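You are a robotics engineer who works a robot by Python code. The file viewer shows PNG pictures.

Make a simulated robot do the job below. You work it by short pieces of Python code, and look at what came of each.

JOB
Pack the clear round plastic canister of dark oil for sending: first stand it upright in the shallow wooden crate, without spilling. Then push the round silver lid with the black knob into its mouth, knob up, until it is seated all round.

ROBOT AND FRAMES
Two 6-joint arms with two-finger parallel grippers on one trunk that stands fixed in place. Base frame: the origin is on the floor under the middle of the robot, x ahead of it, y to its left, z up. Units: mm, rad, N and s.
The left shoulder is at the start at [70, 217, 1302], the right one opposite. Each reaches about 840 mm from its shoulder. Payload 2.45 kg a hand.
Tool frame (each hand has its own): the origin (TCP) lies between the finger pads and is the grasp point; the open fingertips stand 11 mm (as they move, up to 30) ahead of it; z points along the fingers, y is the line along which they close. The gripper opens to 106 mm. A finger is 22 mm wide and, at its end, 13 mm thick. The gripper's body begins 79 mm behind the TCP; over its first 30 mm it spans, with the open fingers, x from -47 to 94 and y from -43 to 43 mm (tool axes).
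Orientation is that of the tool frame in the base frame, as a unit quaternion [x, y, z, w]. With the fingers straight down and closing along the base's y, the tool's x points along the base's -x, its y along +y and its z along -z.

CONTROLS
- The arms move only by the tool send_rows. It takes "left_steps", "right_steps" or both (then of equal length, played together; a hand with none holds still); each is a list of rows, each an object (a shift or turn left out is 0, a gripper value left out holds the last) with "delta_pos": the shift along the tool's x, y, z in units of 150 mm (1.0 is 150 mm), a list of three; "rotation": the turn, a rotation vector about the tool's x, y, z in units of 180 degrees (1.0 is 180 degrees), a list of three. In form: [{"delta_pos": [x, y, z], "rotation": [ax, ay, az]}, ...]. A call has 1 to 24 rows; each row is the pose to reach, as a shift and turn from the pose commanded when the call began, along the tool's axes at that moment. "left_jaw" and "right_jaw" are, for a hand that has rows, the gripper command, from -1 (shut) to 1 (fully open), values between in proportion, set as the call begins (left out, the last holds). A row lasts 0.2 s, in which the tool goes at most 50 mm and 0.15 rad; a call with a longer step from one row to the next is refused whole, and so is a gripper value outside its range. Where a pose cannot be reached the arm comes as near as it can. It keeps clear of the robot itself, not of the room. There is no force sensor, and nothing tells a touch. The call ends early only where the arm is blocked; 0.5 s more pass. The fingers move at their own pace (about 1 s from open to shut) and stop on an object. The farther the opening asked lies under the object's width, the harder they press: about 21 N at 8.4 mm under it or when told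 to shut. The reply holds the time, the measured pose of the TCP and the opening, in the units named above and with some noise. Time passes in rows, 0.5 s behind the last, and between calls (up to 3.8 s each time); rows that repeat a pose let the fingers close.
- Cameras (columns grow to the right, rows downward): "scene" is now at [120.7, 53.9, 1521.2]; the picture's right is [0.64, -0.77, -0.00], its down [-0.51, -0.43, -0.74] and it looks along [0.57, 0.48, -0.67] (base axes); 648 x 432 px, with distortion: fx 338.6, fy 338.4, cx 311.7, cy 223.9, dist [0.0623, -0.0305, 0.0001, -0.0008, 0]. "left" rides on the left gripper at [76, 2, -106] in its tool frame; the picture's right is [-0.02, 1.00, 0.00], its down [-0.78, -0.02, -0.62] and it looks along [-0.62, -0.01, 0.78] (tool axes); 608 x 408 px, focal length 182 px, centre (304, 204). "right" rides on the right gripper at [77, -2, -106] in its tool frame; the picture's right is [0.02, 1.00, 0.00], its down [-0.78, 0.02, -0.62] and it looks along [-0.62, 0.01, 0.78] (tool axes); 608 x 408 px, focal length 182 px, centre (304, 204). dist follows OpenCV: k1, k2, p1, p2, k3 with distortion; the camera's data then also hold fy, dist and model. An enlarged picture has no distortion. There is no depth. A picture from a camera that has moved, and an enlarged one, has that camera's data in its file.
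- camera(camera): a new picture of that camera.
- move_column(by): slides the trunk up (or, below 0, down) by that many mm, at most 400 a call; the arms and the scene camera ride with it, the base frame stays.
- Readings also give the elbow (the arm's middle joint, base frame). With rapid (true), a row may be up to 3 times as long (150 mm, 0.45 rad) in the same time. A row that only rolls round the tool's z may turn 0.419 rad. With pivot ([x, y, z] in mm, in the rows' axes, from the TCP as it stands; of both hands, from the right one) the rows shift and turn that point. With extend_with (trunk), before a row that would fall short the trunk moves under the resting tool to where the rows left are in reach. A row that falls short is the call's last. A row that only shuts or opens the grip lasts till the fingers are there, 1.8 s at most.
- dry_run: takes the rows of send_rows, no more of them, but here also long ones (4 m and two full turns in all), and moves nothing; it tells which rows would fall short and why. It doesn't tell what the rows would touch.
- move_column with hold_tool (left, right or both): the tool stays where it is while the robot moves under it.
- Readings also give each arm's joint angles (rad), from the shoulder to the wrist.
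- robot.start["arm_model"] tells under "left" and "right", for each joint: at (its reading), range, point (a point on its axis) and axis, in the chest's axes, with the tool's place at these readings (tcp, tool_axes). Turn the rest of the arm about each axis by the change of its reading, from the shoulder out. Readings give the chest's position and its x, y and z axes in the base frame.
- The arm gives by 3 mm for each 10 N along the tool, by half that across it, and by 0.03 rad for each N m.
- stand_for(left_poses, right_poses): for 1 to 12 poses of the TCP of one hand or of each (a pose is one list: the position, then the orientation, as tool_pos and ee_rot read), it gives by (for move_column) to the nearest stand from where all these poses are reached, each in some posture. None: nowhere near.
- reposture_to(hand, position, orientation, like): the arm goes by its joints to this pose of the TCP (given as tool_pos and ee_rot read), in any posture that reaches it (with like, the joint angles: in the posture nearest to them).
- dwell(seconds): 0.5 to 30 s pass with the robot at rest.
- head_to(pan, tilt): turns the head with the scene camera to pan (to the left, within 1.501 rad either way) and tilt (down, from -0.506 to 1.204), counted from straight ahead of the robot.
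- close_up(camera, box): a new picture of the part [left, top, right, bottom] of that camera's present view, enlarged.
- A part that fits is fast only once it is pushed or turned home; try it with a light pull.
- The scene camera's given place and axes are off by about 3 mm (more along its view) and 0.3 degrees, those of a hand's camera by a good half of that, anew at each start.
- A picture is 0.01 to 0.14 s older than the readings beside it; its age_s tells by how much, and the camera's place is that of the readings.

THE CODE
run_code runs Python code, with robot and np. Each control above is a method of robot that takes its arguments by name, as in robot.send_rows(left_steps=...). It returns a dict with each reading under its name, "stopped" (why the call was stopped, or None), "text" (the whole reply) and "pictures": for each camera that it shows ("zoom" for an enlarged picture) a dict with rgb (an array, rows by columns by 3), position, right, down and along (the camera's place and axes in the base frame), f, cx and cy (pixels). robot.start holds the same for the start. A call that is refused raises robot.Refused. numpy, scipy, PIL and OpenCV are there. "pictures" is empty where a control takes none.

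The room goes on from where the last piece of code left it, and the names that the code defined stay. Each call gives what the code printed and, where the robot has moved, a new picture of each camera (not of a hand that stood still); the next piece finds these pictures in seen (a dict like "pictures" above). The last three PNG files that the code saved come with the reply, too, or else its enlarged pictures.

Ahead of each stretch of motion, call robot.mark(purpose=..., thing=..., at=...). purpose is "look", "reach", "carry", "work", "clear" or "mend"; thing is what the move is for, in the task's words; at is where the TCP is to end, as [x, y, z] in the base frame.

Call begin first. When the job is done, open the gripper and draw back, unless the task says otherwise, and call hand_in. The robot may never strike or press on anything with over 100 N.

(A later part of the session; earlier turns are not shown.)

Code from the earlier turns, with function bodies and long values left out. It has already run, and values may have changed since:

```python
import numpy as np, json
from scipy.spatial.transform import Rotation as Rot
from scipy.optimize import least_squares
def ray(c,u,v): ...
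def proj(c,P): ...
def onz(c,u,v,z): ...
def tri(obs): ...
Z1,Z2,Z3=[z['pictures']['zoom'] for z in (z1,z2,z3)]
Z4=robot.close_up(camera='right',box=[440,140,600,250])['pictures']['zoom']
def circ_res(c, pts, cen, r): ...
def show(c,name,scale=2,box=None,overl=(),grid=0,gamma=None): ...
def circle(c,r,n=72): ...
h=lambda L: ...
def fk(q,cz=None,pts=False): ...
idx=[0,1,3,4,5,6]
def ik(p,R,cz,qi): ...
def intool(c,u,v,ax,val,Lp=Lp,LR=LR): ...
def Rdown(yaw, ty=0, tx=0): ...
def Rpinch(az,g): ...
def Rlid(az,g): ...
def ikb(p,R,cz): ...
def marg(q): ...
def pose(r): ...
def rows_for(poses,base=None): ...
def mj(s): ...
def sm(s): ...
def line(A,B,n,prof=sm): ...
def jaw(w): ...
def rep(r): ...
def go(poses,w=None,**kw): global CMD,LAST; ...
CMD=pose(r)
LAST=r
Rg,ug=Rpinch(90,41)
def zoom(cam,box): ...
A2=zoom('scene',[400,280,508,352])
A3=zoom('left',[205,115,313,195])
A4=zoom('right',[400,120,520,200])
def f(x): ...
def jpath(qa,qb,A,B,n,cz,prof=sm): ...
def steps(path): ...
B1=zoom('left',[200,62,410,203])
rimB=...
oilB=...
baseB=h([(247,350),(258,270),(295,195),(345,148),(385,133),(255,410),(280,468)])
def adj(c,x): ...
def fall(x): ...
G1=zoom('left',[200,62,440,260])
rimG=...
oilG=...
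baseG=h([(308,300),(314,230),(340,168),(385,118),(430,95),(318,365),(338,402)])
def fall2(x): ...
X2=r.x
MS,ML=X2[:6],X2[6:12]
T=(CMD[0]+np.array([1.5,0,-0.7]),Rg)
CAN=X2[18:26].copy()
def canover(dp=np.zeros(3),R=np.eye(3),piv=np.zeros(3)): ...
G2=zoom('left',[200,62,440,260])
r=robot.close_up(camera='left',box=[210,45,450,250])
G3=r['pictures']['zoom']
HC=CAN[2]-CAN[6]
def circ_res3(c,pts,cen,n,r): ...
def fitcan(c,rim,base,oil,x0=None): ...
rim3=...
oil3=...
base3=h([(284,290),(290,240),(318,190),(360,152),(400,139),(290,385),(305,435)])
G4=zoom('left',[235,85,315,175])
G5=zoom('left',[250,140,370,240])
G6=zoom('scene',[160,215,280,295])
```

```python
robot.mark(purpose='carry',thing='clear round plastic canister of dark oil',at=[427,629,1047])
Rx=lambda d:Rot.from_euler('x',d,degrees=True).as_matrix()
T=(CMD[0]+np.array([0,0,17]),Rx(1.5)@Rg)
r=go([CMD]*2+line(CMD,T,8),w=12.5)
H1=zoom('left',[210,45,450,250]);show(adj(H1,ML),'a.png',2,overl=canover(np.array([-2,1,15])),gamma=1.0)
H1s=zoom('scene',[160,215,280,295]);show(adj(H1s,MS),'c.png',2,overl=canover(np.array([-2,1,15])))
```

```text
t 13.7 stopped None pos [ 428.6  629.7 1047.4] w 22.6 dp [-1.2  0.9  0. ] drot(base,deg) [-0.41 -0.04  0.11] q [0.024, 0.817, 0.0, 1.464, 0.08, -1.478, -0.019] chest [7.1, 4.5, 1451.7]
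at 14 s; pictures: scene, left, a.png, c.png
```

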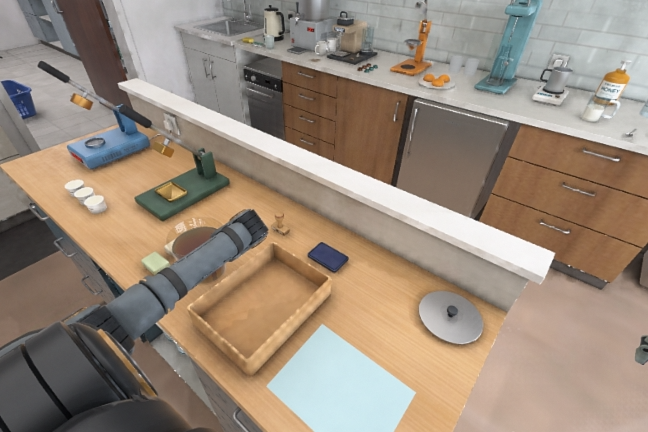

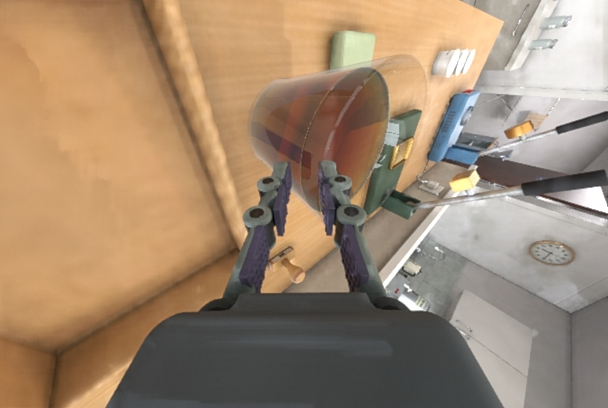

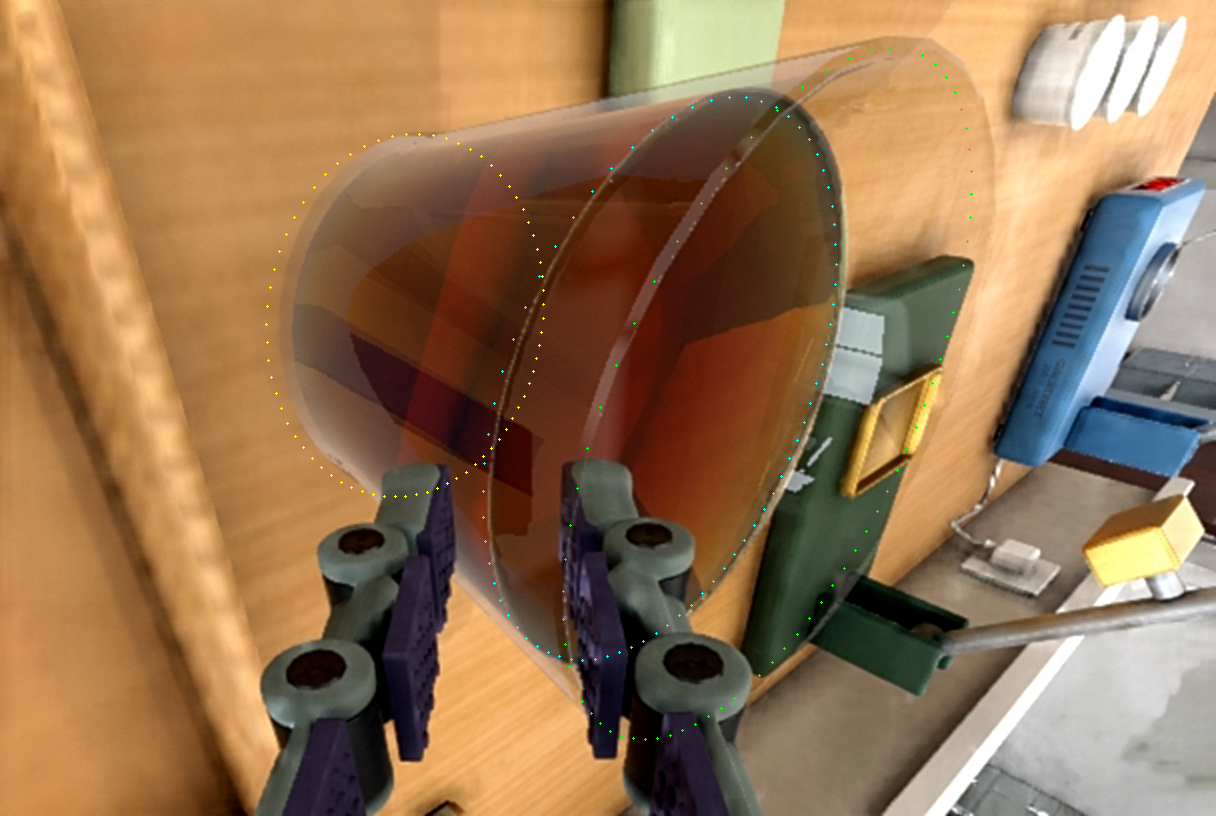

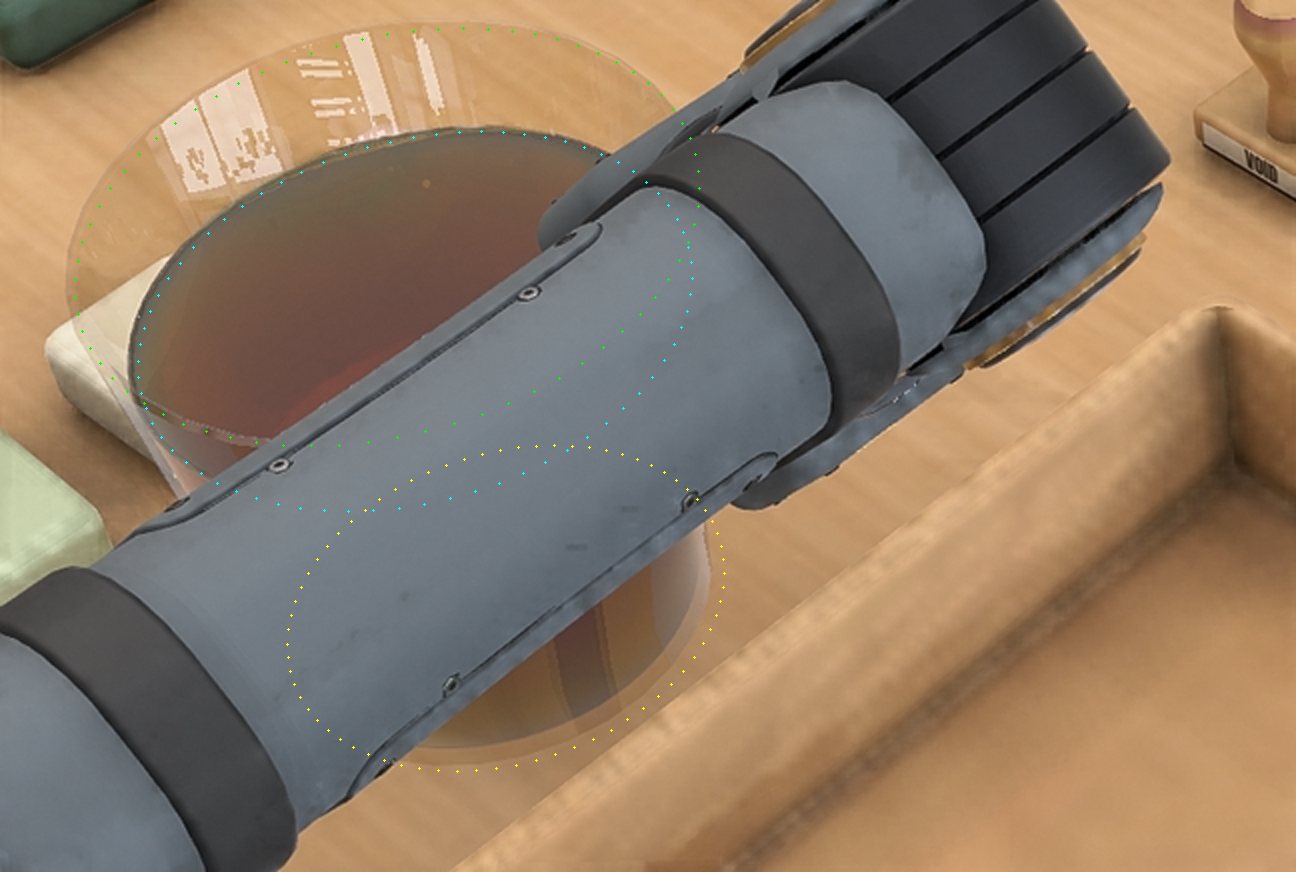

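```python
rimH=h([(582,440),(594,390),(622,325),(665,245),(720,165),(770,110),(825,62),(890,37),(932,42),(968,72),(990,135),(996,200),(985,285)])
oilH=h([(490,520),(497,435),(515,360),(545,280),(585,200),(635,140),(690,100),(740,87),(785,100),(822,135),(842,205),(843,285),(829,370),(797,458),(755,535),(705,600),(560,660),(522,638),(498,590)])
baseH=h([(279,320),(287,255),(310,200),(350,157),(400,137),(284,375),(302,425)])
cen,n=fitcan(adj(H1,ML),rimH,baseH,oilH,[425,708,1057]);fitcan(adj(H1,ML),rimH,baseH,None,[425,708,1057])
pm,Rm=pose(LAST)
print('rim centre from TCP',cen-pm)
# level it and carry: waypoints in canister terms
Rlev=Rx(-1.3)@CMD[1]
offm=pm-CMD[0]
rel=Rx(-1.3)@(cen-pm)
print(rel)
Rz=lambda d:Rot.from_euler('z',d,degrees=True).as_matrix()
def canpose(c,yaw): return (np.array(c)-Rz(yaw)@rel-offm,Rz(yaw)@Rlev)
zc=968+22+HC
for yaw in (0,-10,-20):
  for c in ([428,708,zc],[440,600,zc],[450,499,zc],[450,499,908+HC]):
    q,e=ikb(*canpose(c,yaw),1451);print(yaw,c,np.round(q[idx],2),round(marg(q),2),round(e,1))
```

```text
rim c [ 424.   705.3 1058.9] tilt deg (toward +x,+y) [-0.1 -2.5] base c [424.2 711.2 920.7] rms px 1.05
rim c [ 424.1  705.2 1059. ] tilt deg (toward +x,+y) [-0.1 -2.5] base c [424.4 711.2 920.8] rms px 0.86
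rim centre from TCP [-4.57815047 75.57436297 11.53981418]
[-4.57815047 75.81671845  9.82226316]
0 [428, 708, np.float64(1128.35107452986)] [ 0.07  0.94  1.55  0.22 -1.61 -0.05] 0.4 0.0
0 [440, 600, np.float64(1128.35107452986)] [ 0.13  0.65  1.75 -0.08 -1.84 -0.1 ] 0.16 0.0
0 [450, 499, np.float64(1128.35107452986)] [ 0.18  0.25  1.83 -0.51 -1.93 -0.25] 0.07 0.0
0 [450, 499, np.float64(1046.35107452986)] [ 0.12  0.2   1.65 -0.52 -1.73 -0.12] 0.28 0.0
-10 [428, 708, np.float64(1128.35107452986)] [-0.2   1.21  1.68  0.46 -1.41  0.05] 0.36 0.0
-10 [440, 600, np.float64(1128.35107452986)] [-0.04  0.82  1.88  0.1  -1.74 -0.07] 0.27 0.0
-10 [450, 499, np.float64(1128.35107452986)] [ 0.06  0.33  1.97 -0.4  -1.87 -0.32] 0.14 0.0
-10 [450, 499, np.float64(1046.35107452986)] [-0.01  0.25  1.79 -0.46 -1.65 -0.22] 0.36 0.0
-20 [428, 708, np.float64(1128.35107452986)] [-0.52  1.57  1.73  0.66 -1.13  0.24] -0.0 12.9
-20 [440, 600, np.float64(1128.35107452986)] [-0.27  1.13  1.99  0.34 -1.53  0.07] 0.44 0.0
-20 [450, 499, np.float64(1128.35107452986)] [-0.08  0.47  2.09 -0.23 -1.79 -0.34] 0.21 0.0
-20 [450, 499, np.float64(1046.35107452986)] [-0.14  0.34  1.91 -0.35 -1.55 -0.3 ] 0.45 0.0
at 14 s; pictures: none, as the robot has not moved
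```

```python
Rc0=CMD[1];rel0=cen-pm;c0=cen.copy()
cl=lambda s:float(np.clip(s,0,1))
tgt=np.array([457,499.5,908+HC+14])
def carry(s):
    a=mj(cl(s/0.36));b=mj(cl((s-0.14)/0.72));c=mj(cl((s-0.66)/0.34))
    p=c0.copy();p[:2]+=(tgt[:2]-c0[:2])*b;p[2]+=(zc-c0[2])*a-(zc-tgt[2])*c
    D=Rz(-10*b)@Rx(-2.3*a)
    return p,(p-D@rel0-offm,D@Rc0)
mc=1e9
for s in np.linspace(0,1,200):
    p,_=carry(s)
    for hh in np.linspace(0,70,15):
        R_=CAN[7]+0.118*hh;z=p[2]-HC+hh
        for yw0,yw1 in ((600,610),(388,399)):
            dy=max(yw0-(p[1]+R_),(p[1]-R_)-yw1,0);dz=max(z-969,0);mc=min(mc,np.hypot(dy,dz))
print('min clearance',mc)
path=[carry(s)[1] for s in np.arange(1,25)/24];print(steps(path))
d=robot.dry_run(left_steps=rows_for(path));print(d['text'])
if 'would fall short' not in d['text'] and mc>15:
    robot.mark(purpose='carry',thing='clear round plastic canister of dark oil',at=np.round(path[-1][0]-[0,0,14]).tolist())
    r=go(path)
    H2=zoom('left',[210,45,450,250]);show(adj(H2,ML),'a.png',2,overl=canover(tgt-CAN[:3]),gamma=1.0)
    H2s=zoom('scene',[178,235,346,385]);show(adj(H2s,MS),'c.png',2,overl=canover(tgt-CAN[:3]))
```

```text
min clearance 21.0
(np.float64(22.20531971379785), 0.018769585855942756)
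every row is in reach
t 19.4 stopped None pos [ 446.8  422.6 1054.6] w 22.8 dp [-2.7 -0.4  2.7] drot(base,deg) [-0.31 -0.01  0.09] q [-0.002, 0.284, 0.0, 1.847, -0.408, -1.709, -0.237] chest [6.5, 2.7, 1452.5]
at 19 s; pictures: scene, left, a.png, c.png
```

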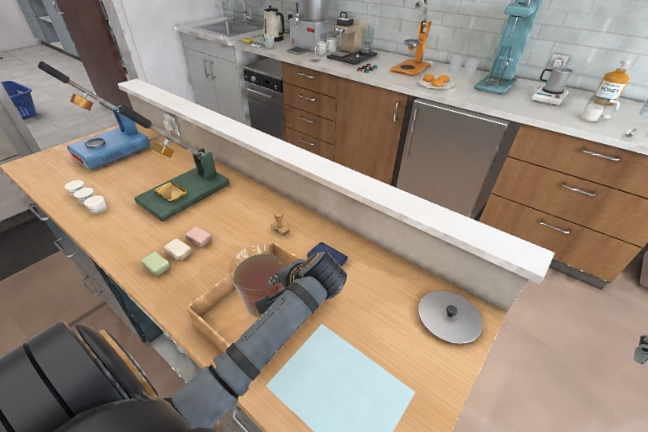

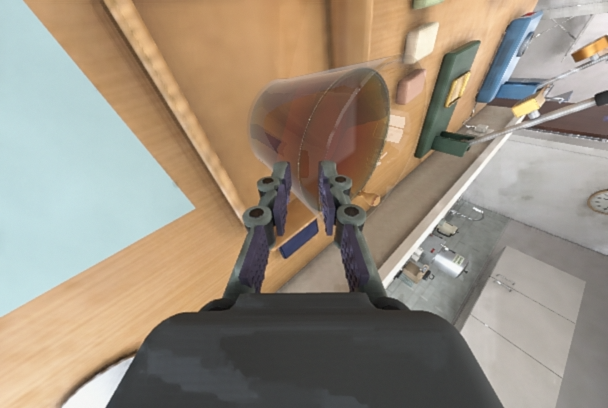

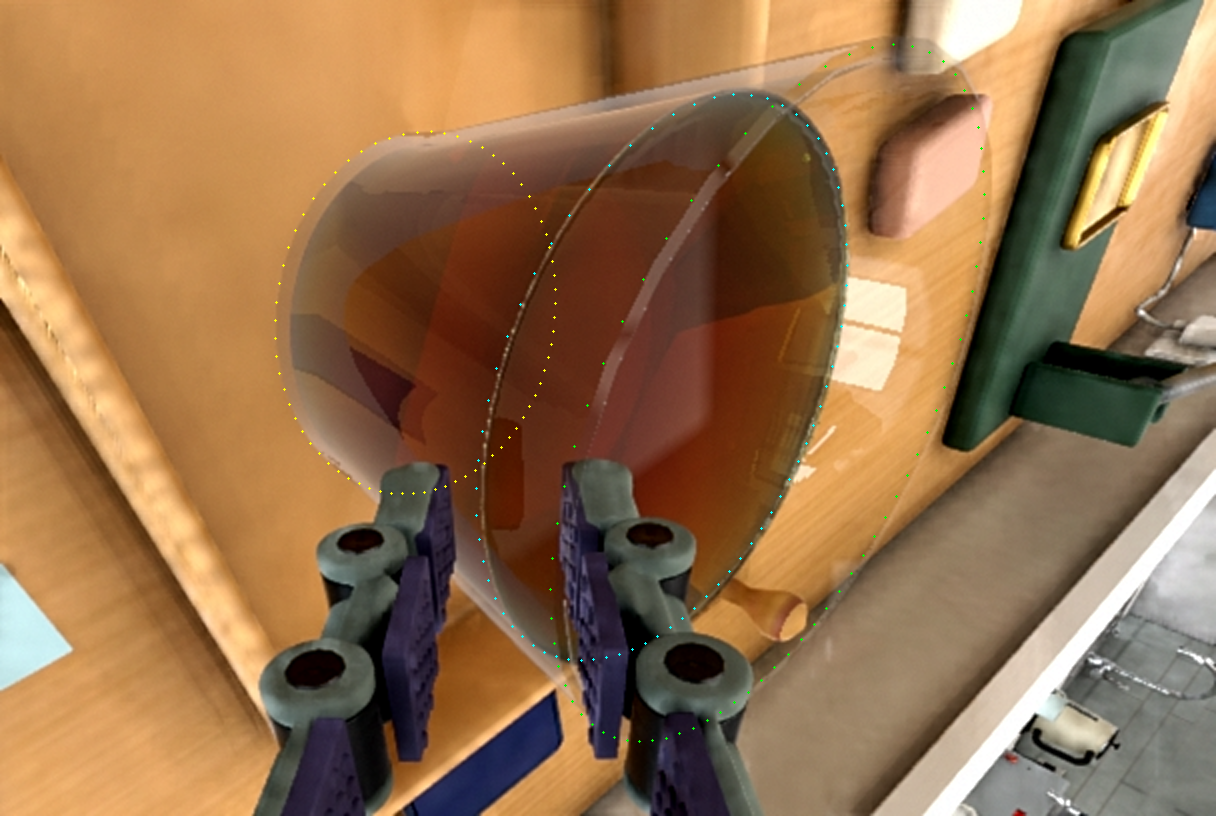

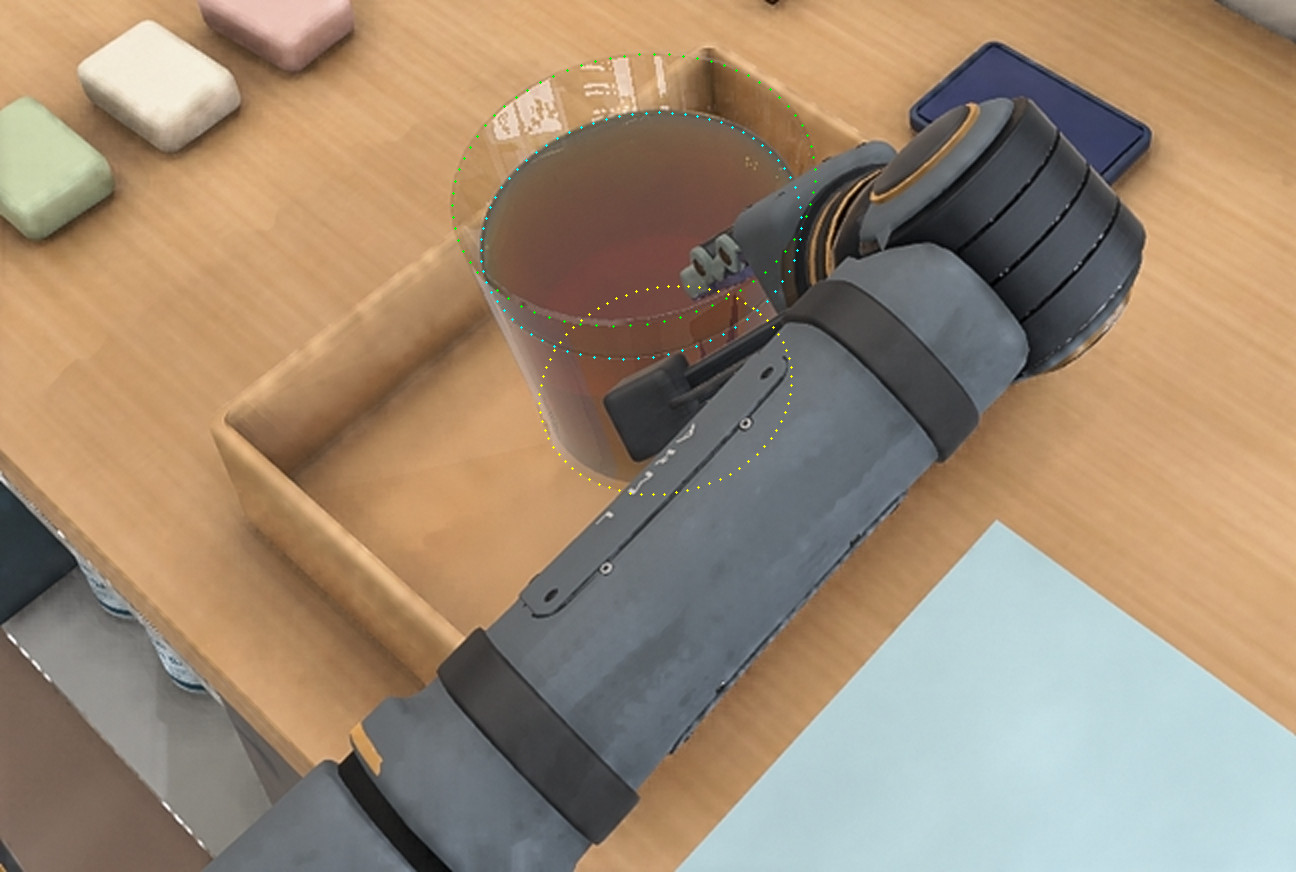

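```python
T=(CMD[0]+np.array([0,0,-18.5]),Rx(-0.4)@CMD[1])
r=go(line(CMD,T,8))
H3=zoom('left',[210,45,450,250]);show(adj(H3,ML),'a.png',2,gamma=1.0)
H3s=zoom('scene',[215,240,323,330]);show(adj(H3s,MS),'c.png',2,overl=canover(np.array([456,499,908+HC])-CAN[:3]))
```

```text
t 21.2 stopped None pos [ 447.   422.3 1039.1] w 22.8 dp [-2.5 -0.7  5.7] drot(base,deg) [ 0.95 -0.13  0.2 ] q [-0.007, 0.262, 0.0, 1.805, -0.442, -1.66, -0.223] chest [4.8, 0.3, 1451.3]
at 21 s; pictures: scene, left, a.png, c.png
```

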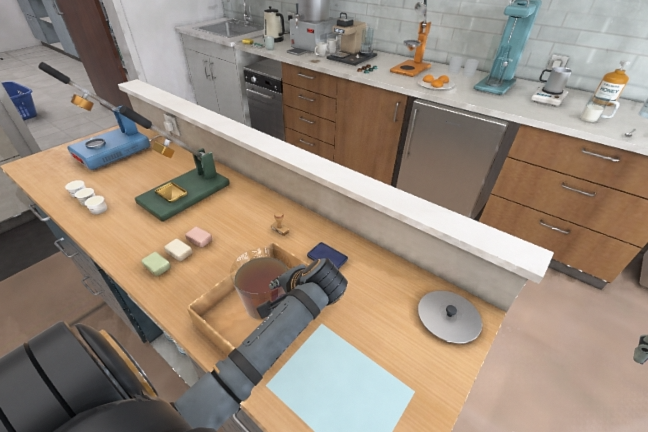

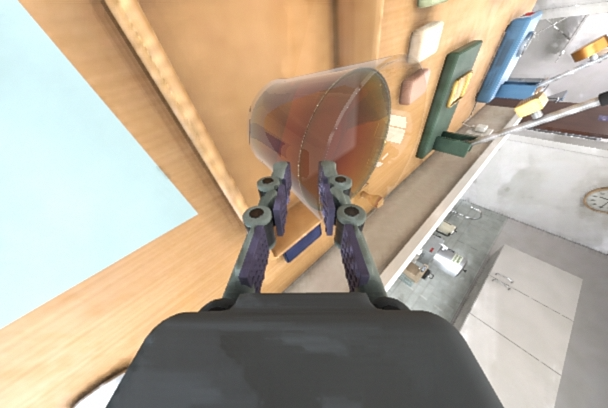

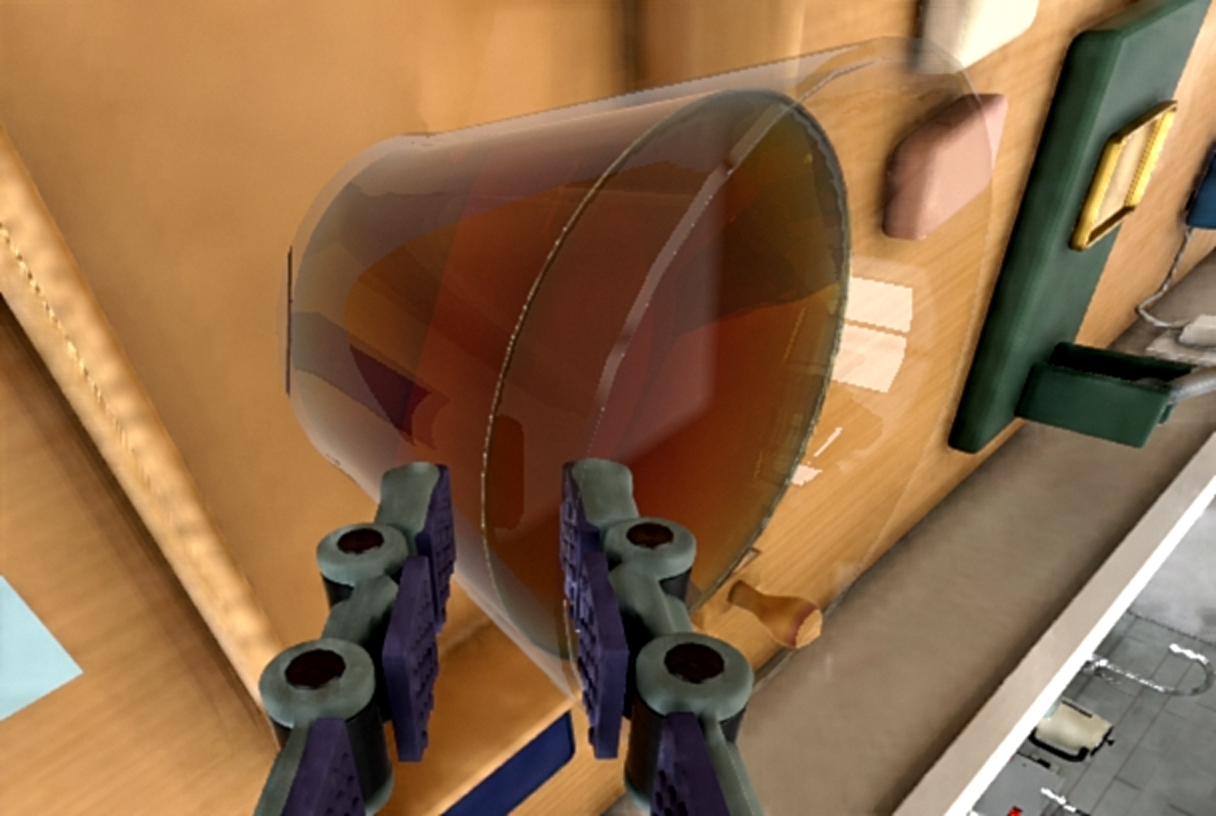

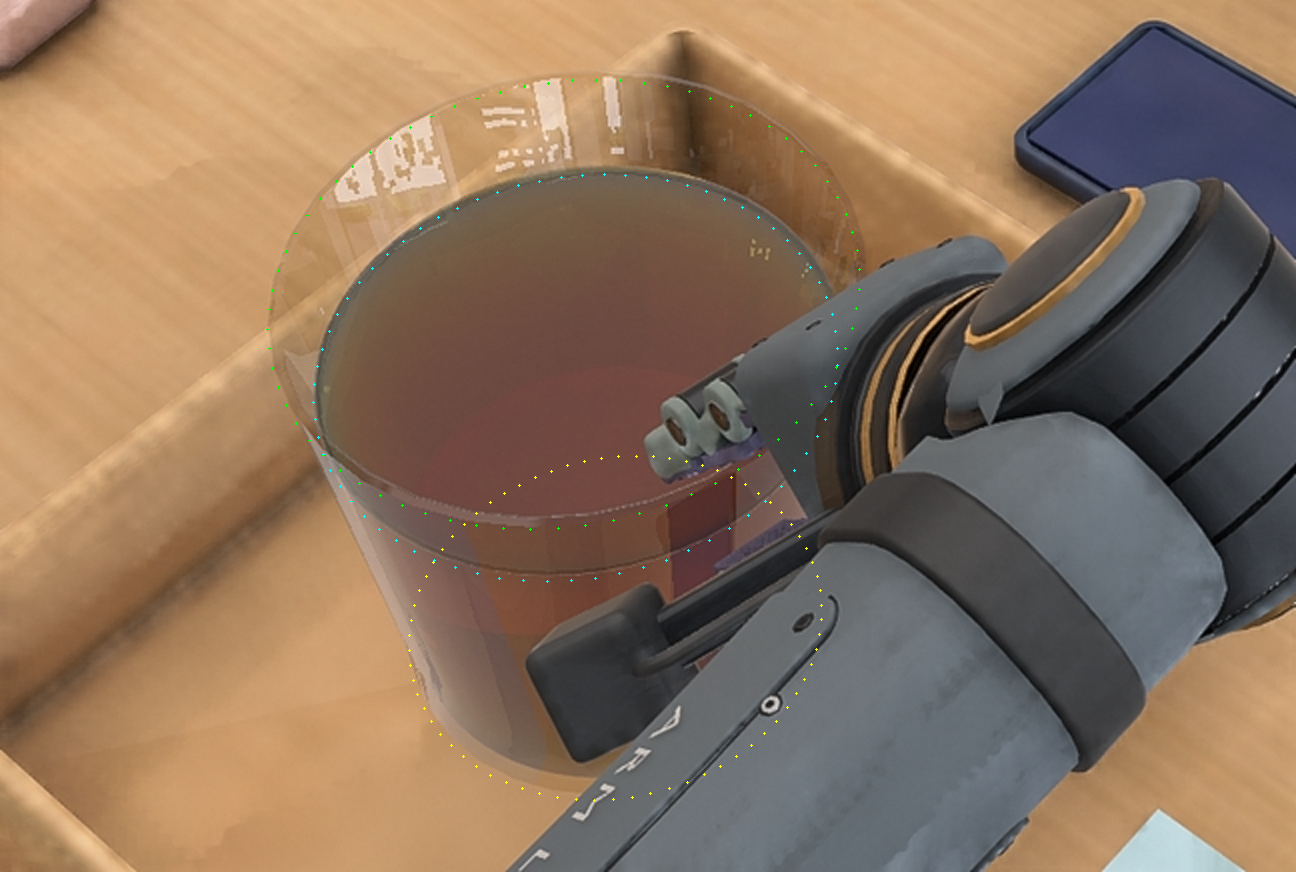

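```python
uh=Rz(-10)@np.array([0,1.,0])
T1=(CMD[0]+np.array([0,0,2.]),CMD[1])
T2=(CMD[0]+np.array([0,0,85.])-uh*22,Rx(-8)@CMD[1])
print([ (np.round(q,2),e) for q,e in [ikb(*T2,1451)]])
robot.mark(purpose='clear',thing='clear round plastic canister of dark oil',at=np.round(T2[0]).tolist())
path=[T1]*4+line(T1,T2,8)
d=robot.dry_run(left_steps=rows_for(path));print(d['text'])
if 'would fall short' not in d['text']:
    r=go(path,w=52)
    PJ=pose(r)
    J1=zoom('left',[200,62,410,203]);show(J1,'a.png',2,gamma=1.0)
    J1s=zoom('scene',[215,240,323,330]);show(J1s,'c.png',2)
```

```text
[(array([ 0.09,  0.37,  0.  ,  1.99, -0.18, -1.95, -0.26]), np.float64(5.813243437721284e-14))]
every row is in reach
t 24.9 stopped None pos [ 443.7  402.  1119.2] w 52.1 dp [-2.   0.6  0.8] drot(base,deg) [-0.11 -0.1  -0.1 ] q [0.07, 0.401, 0.0, 2.018, -0.154, -1.955, -0.236] chest [4.5, 0.3, 1451.1]
at 25 s; pictures: scene, left, a.png, c.png
```

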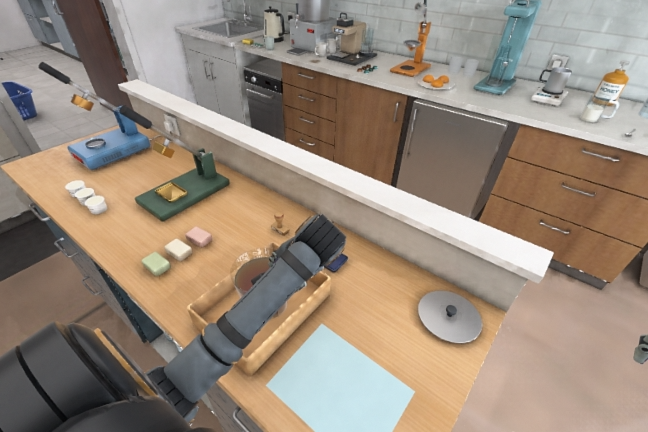

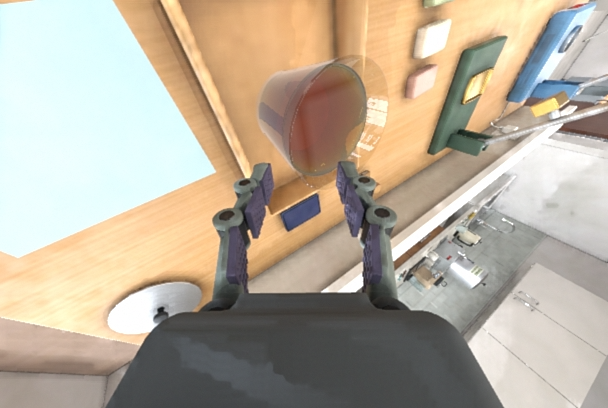

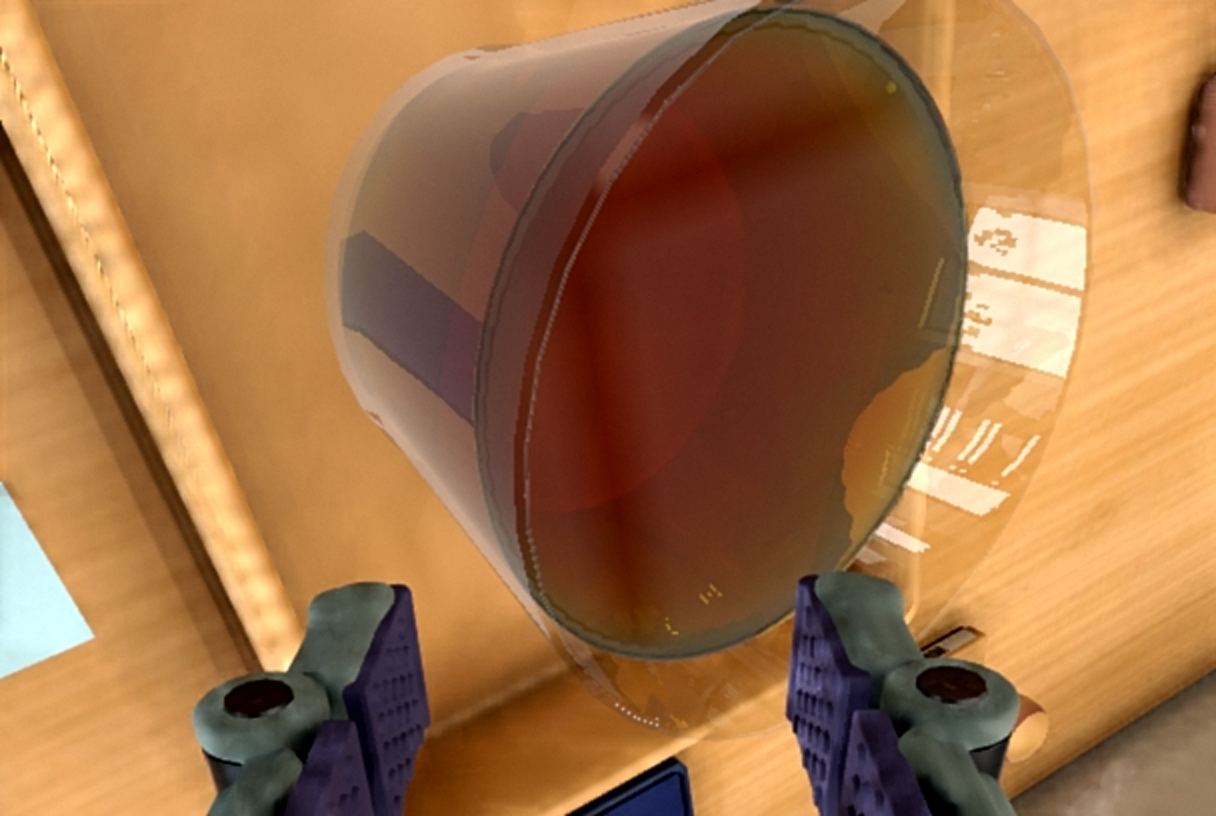

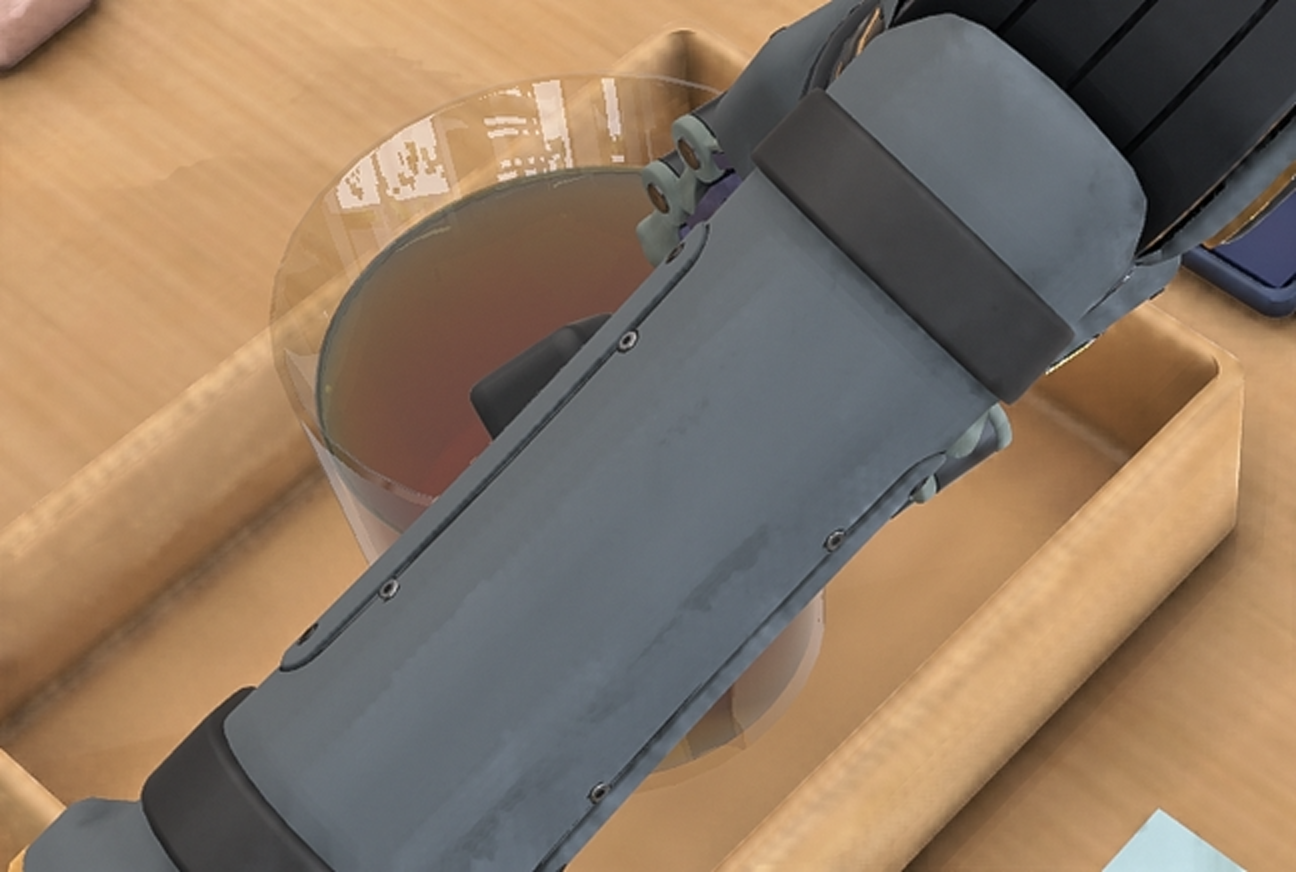

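```python
J2=zoom('left',[215,48,430,192]);show(J2,'a.png',2,gamma=1.0)
J3=zoom('left',[100,270,210,344]);show(J3,'b.png',2)
rimJ=h([(514,480),(520,400),(542,310),(575,220),(612,150),(660,88),(720,25),(1020,15),(1062,75),(1086,150),(1092,240),(1083,330),(1058,430),(1018,525),(960,610),(720,739),(660,733),(600,700),(555,645),(525,570)])
oilJ=h([(475,400),(483,315),(508,235),(550,160),(605,90),(670,40),(735,14),(790,8),(850,22),(905,62),(948,135),(967,225),(963,325),(940,415),(900,500),(850,565),(770,630),(700,655),(630,657),(570,633),(520,580),(488,500)])
baseJ=h([(326,280),(333,205),(362,140),(410,80),(450,57),(335,345),(360,398)])
cJ,nJ=fitcan(adj(J1,ML),rimJ,baseJ,oilJ,[456,499,1047])
print('knob top',tri([(adj(Z2,MS),321,217),(adj(Z4,X2[12:18]),329,286),(adj(A2,MS),310,179),(adj(A3,ML),897-608,243),(adj(A4,X2[12:18]),298,658-408)]))
```

```text
rim c [ 456.3  498.  1049.3] tilt deg (toward +x,+y) [-0.5 -0.2] base c [457.5 498.6 911. ] rms px 1.15
knob top (array([735.31372985, 110.42654994, 935.83267795]), [0.5181043148770936, 0.8269973237950872, 0.2623105143901505, 0.5201913587746624, 0.743467322644094])
at 25 s; pictures: a.png, b.png
```

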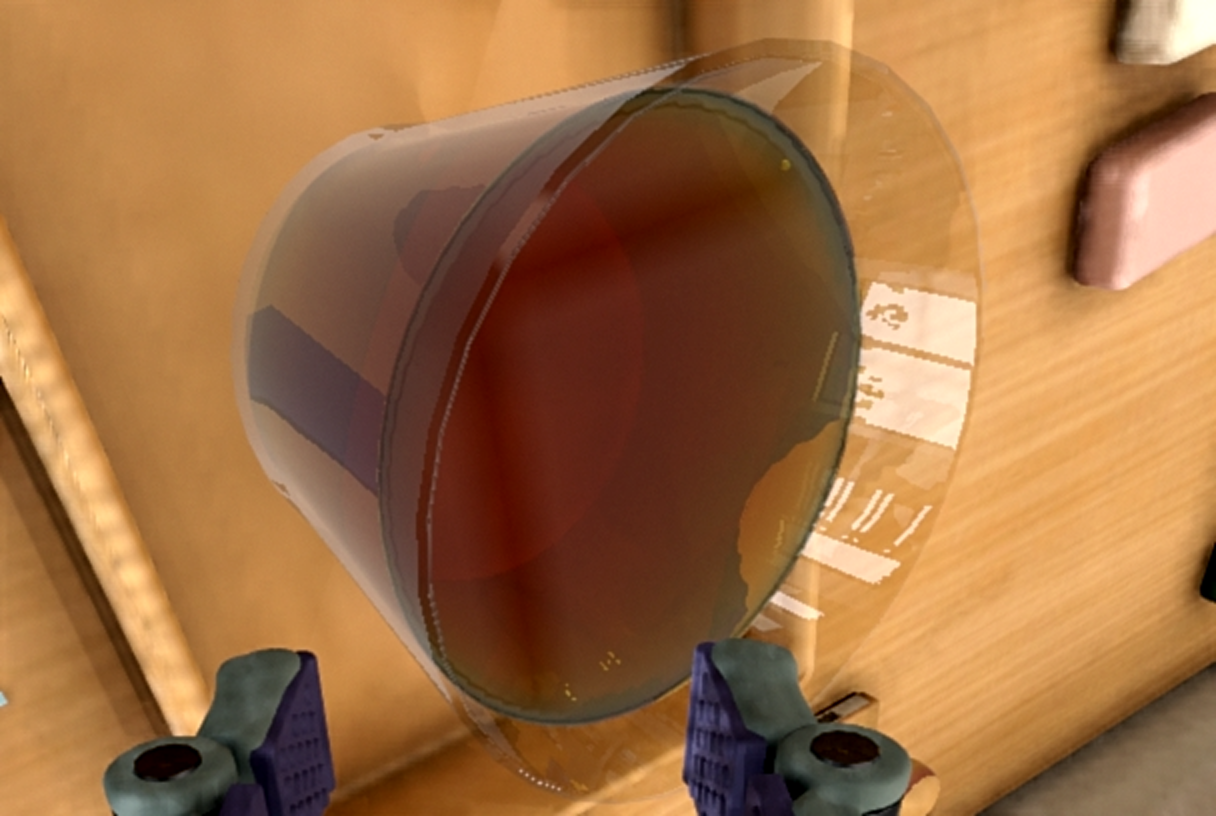

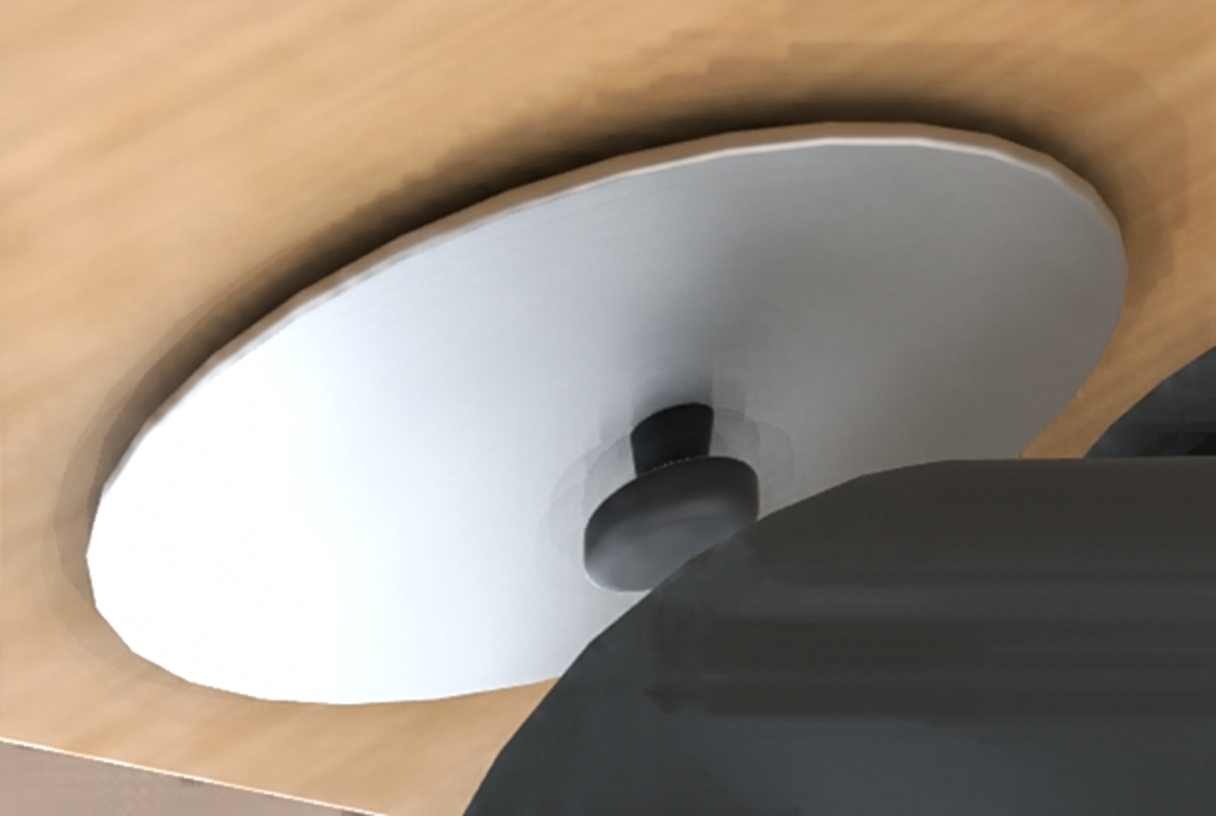

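```python
Rl,ul=Rlid(-8,22)
KN=np.array([735.4,110.2,930.])
GL=KN-18.3*Rl[:,2]
PL=GL+np.array([0,0,45.])-ul*10
UP=(PL+np.array([0,0,150.]),Rl)
qs=np.array(LAST['left_joint angles']);qe,e=ik(*UP,1451,np.array([0.9,-0.17,0,0.8,-0.1,-1.3,0]));print(np.round(qe,2),e,np.round(ik(GL,Rl,1301,qe)[0],2))
path=jpath(qs,qe,CMD,UP,18,1451);print(steps(path));print(np.round([p for p,R in path][::2]))
d=robot.dry_run(left_steps=rows_for(path));print(d['text'])
if 'would fall short' not in d['text']:
    robot.mark(purpose='reach',thing='round silver lid with the black knob',at=np.round(GL).tolist())
    r=go(path)
    K0s=zoom('scene',[215,240,323,330])
    if not r['stopped']:
        r=robot.move_column(by=-150);CMD=(CMD[0]-np.array([0,0,150.]),CMD[1]);LAST=r;rep(r)
        PK=pose(r)
        K1=zoom('left',[170,70,440,251]);show(adj(K1,ML),'a.png',2,overl=[(circle(X2[26:29],X2[29]),(0,255,0)),(circle([735.4,110.2,931],13.5,24),(0,255,0))])
        show(adj(K0s,MS),'b.png',2,overl=canover(np.array([456.4,498.1,1049])-CAN[:3]))
```

```text
[ 0.92 -0.18  0.    0.88 -0.1  -1.42 -0.02] 3.2215443248811204e-13 [ 0.97 -0.17  0.    0.65 -0.09 -1.24 -0.01]
(np.float64(38.334426621178906), 0.06057463853523917)
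[[ 448.  401. 1117.]
 [ 466.  396. 1111.]
 [ 501.  382. 1100.]
 [ 549.  354. 1091.]
 [ 602.  309. 1089.]
 [ 651.  251. 1098.]
 [ 687.  191. 1114.]
 [ 709.  143. 1130.]
 [ 718.  116. 1141.]]
every row is in reach
t 29.8 stopped None pos [ 717.3  112.6 1143.6] w 52.1 dp [-1.4  0.1  1.6] drot(base,deg) [ 0.05  0.03 -0.05] q [0.876, -0.183, 0.0, 0.967, -0.108, -1.463, -0.033] chest [6.8, -0.6, 1451.4]
t 32.2 stopped None pos [715.2 113.4 994.8] w 52.1 dp [-3.5  0.9  2.8] drot(base,deg) [ 0.05  0.03 -0.05] q [0.88, -0.182, 0.0, 0.96, -0.106, -1.459, -0.033] chest [4.3, -0.3, 1302.1]
at 32 s; pictures: scene, right, left, a.png, b.png
```

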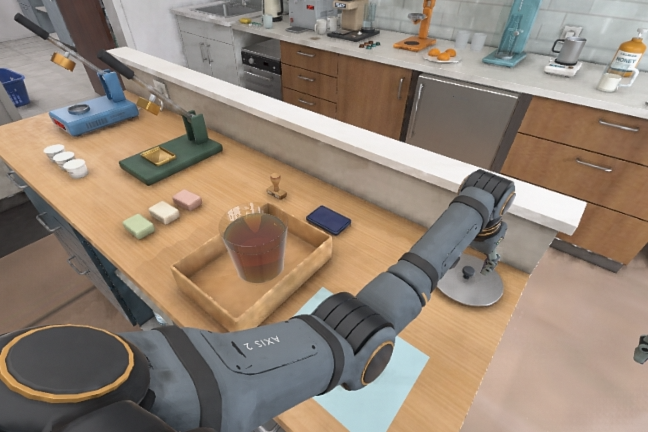

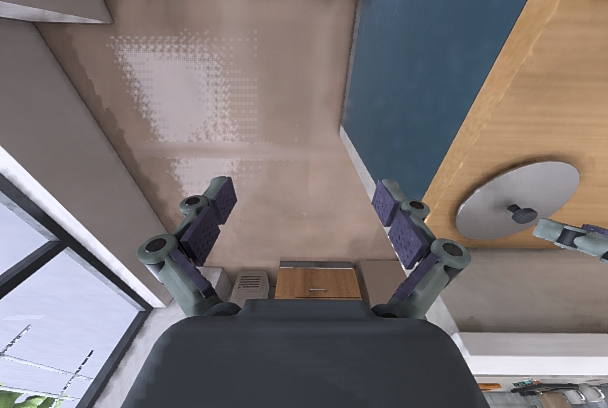

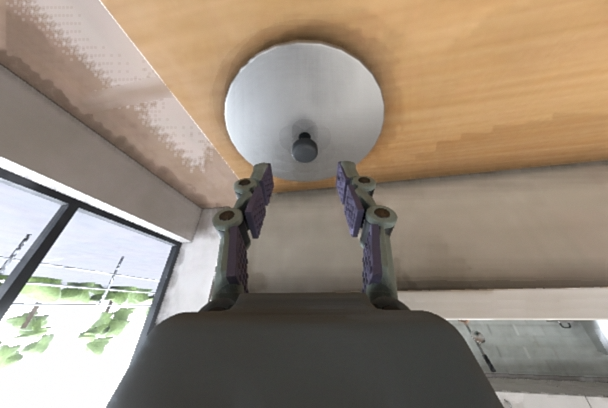

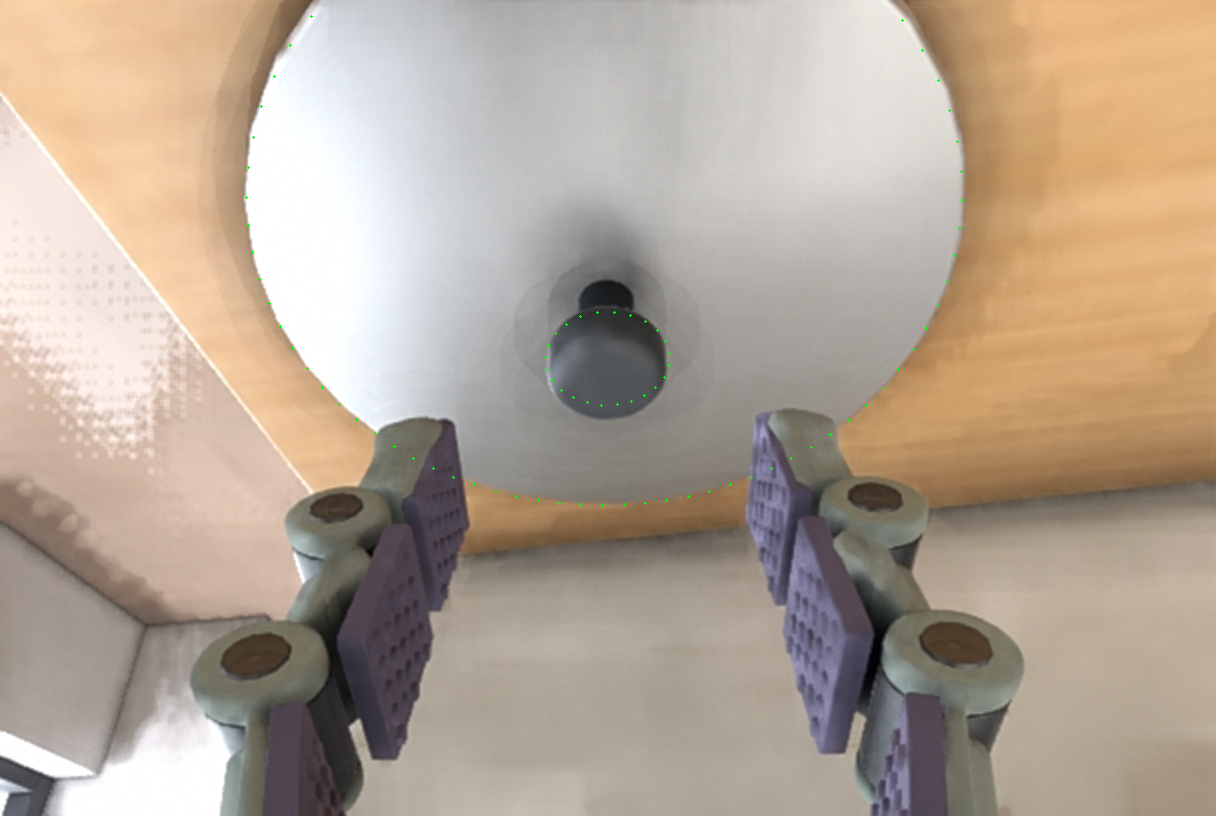

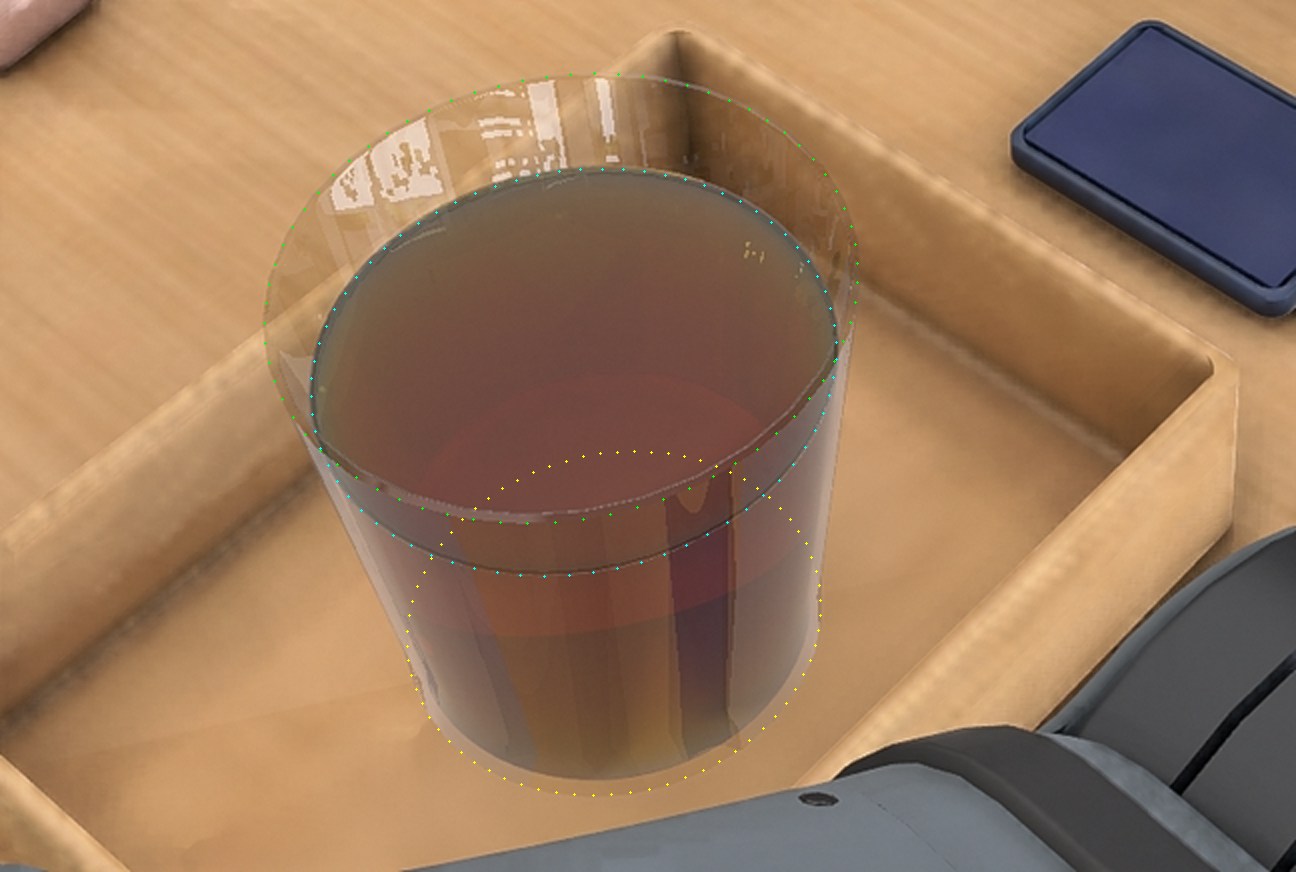

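```python
offm=np.array([-2.7,0.6,2.3])
r=go(line(CMD,(GL-offm,Rl),7))
print(GL)
MR=X2[12:18]
K2=zoom('left',[224,120,384,227]);show(adj(K2,ML),'a.png',2,overl=[(circle(X2[26:29],X2[29]),(0,255,0)),(circle([735.4,110.2,931],13.5,24),(0,255,0))])
K2r=zoom('right',[480,180,580,247]);show(adj(K2r,MR),'b.png',2)
K2s=zoom('scene',[425,235,515,310]);show(adj(K2s,MS),'c.png',2)
```

```text
t 34.1 stopped None pos [727.6 110.4 946.5] w 52.1 dp [-3.7 -0.2  1.8] drot(base,deg) [ 0.06  0.14 -0.06] q [0.929, -0.169, 0.0, 0.724, -0.096, -1.274, -0.016] chest [4.7, -0.3, 1302.1]
[728.61141466 111.15407345 946.96746454]
at 34 s; pictures: scene, left, a.png, b.png, c.png
```

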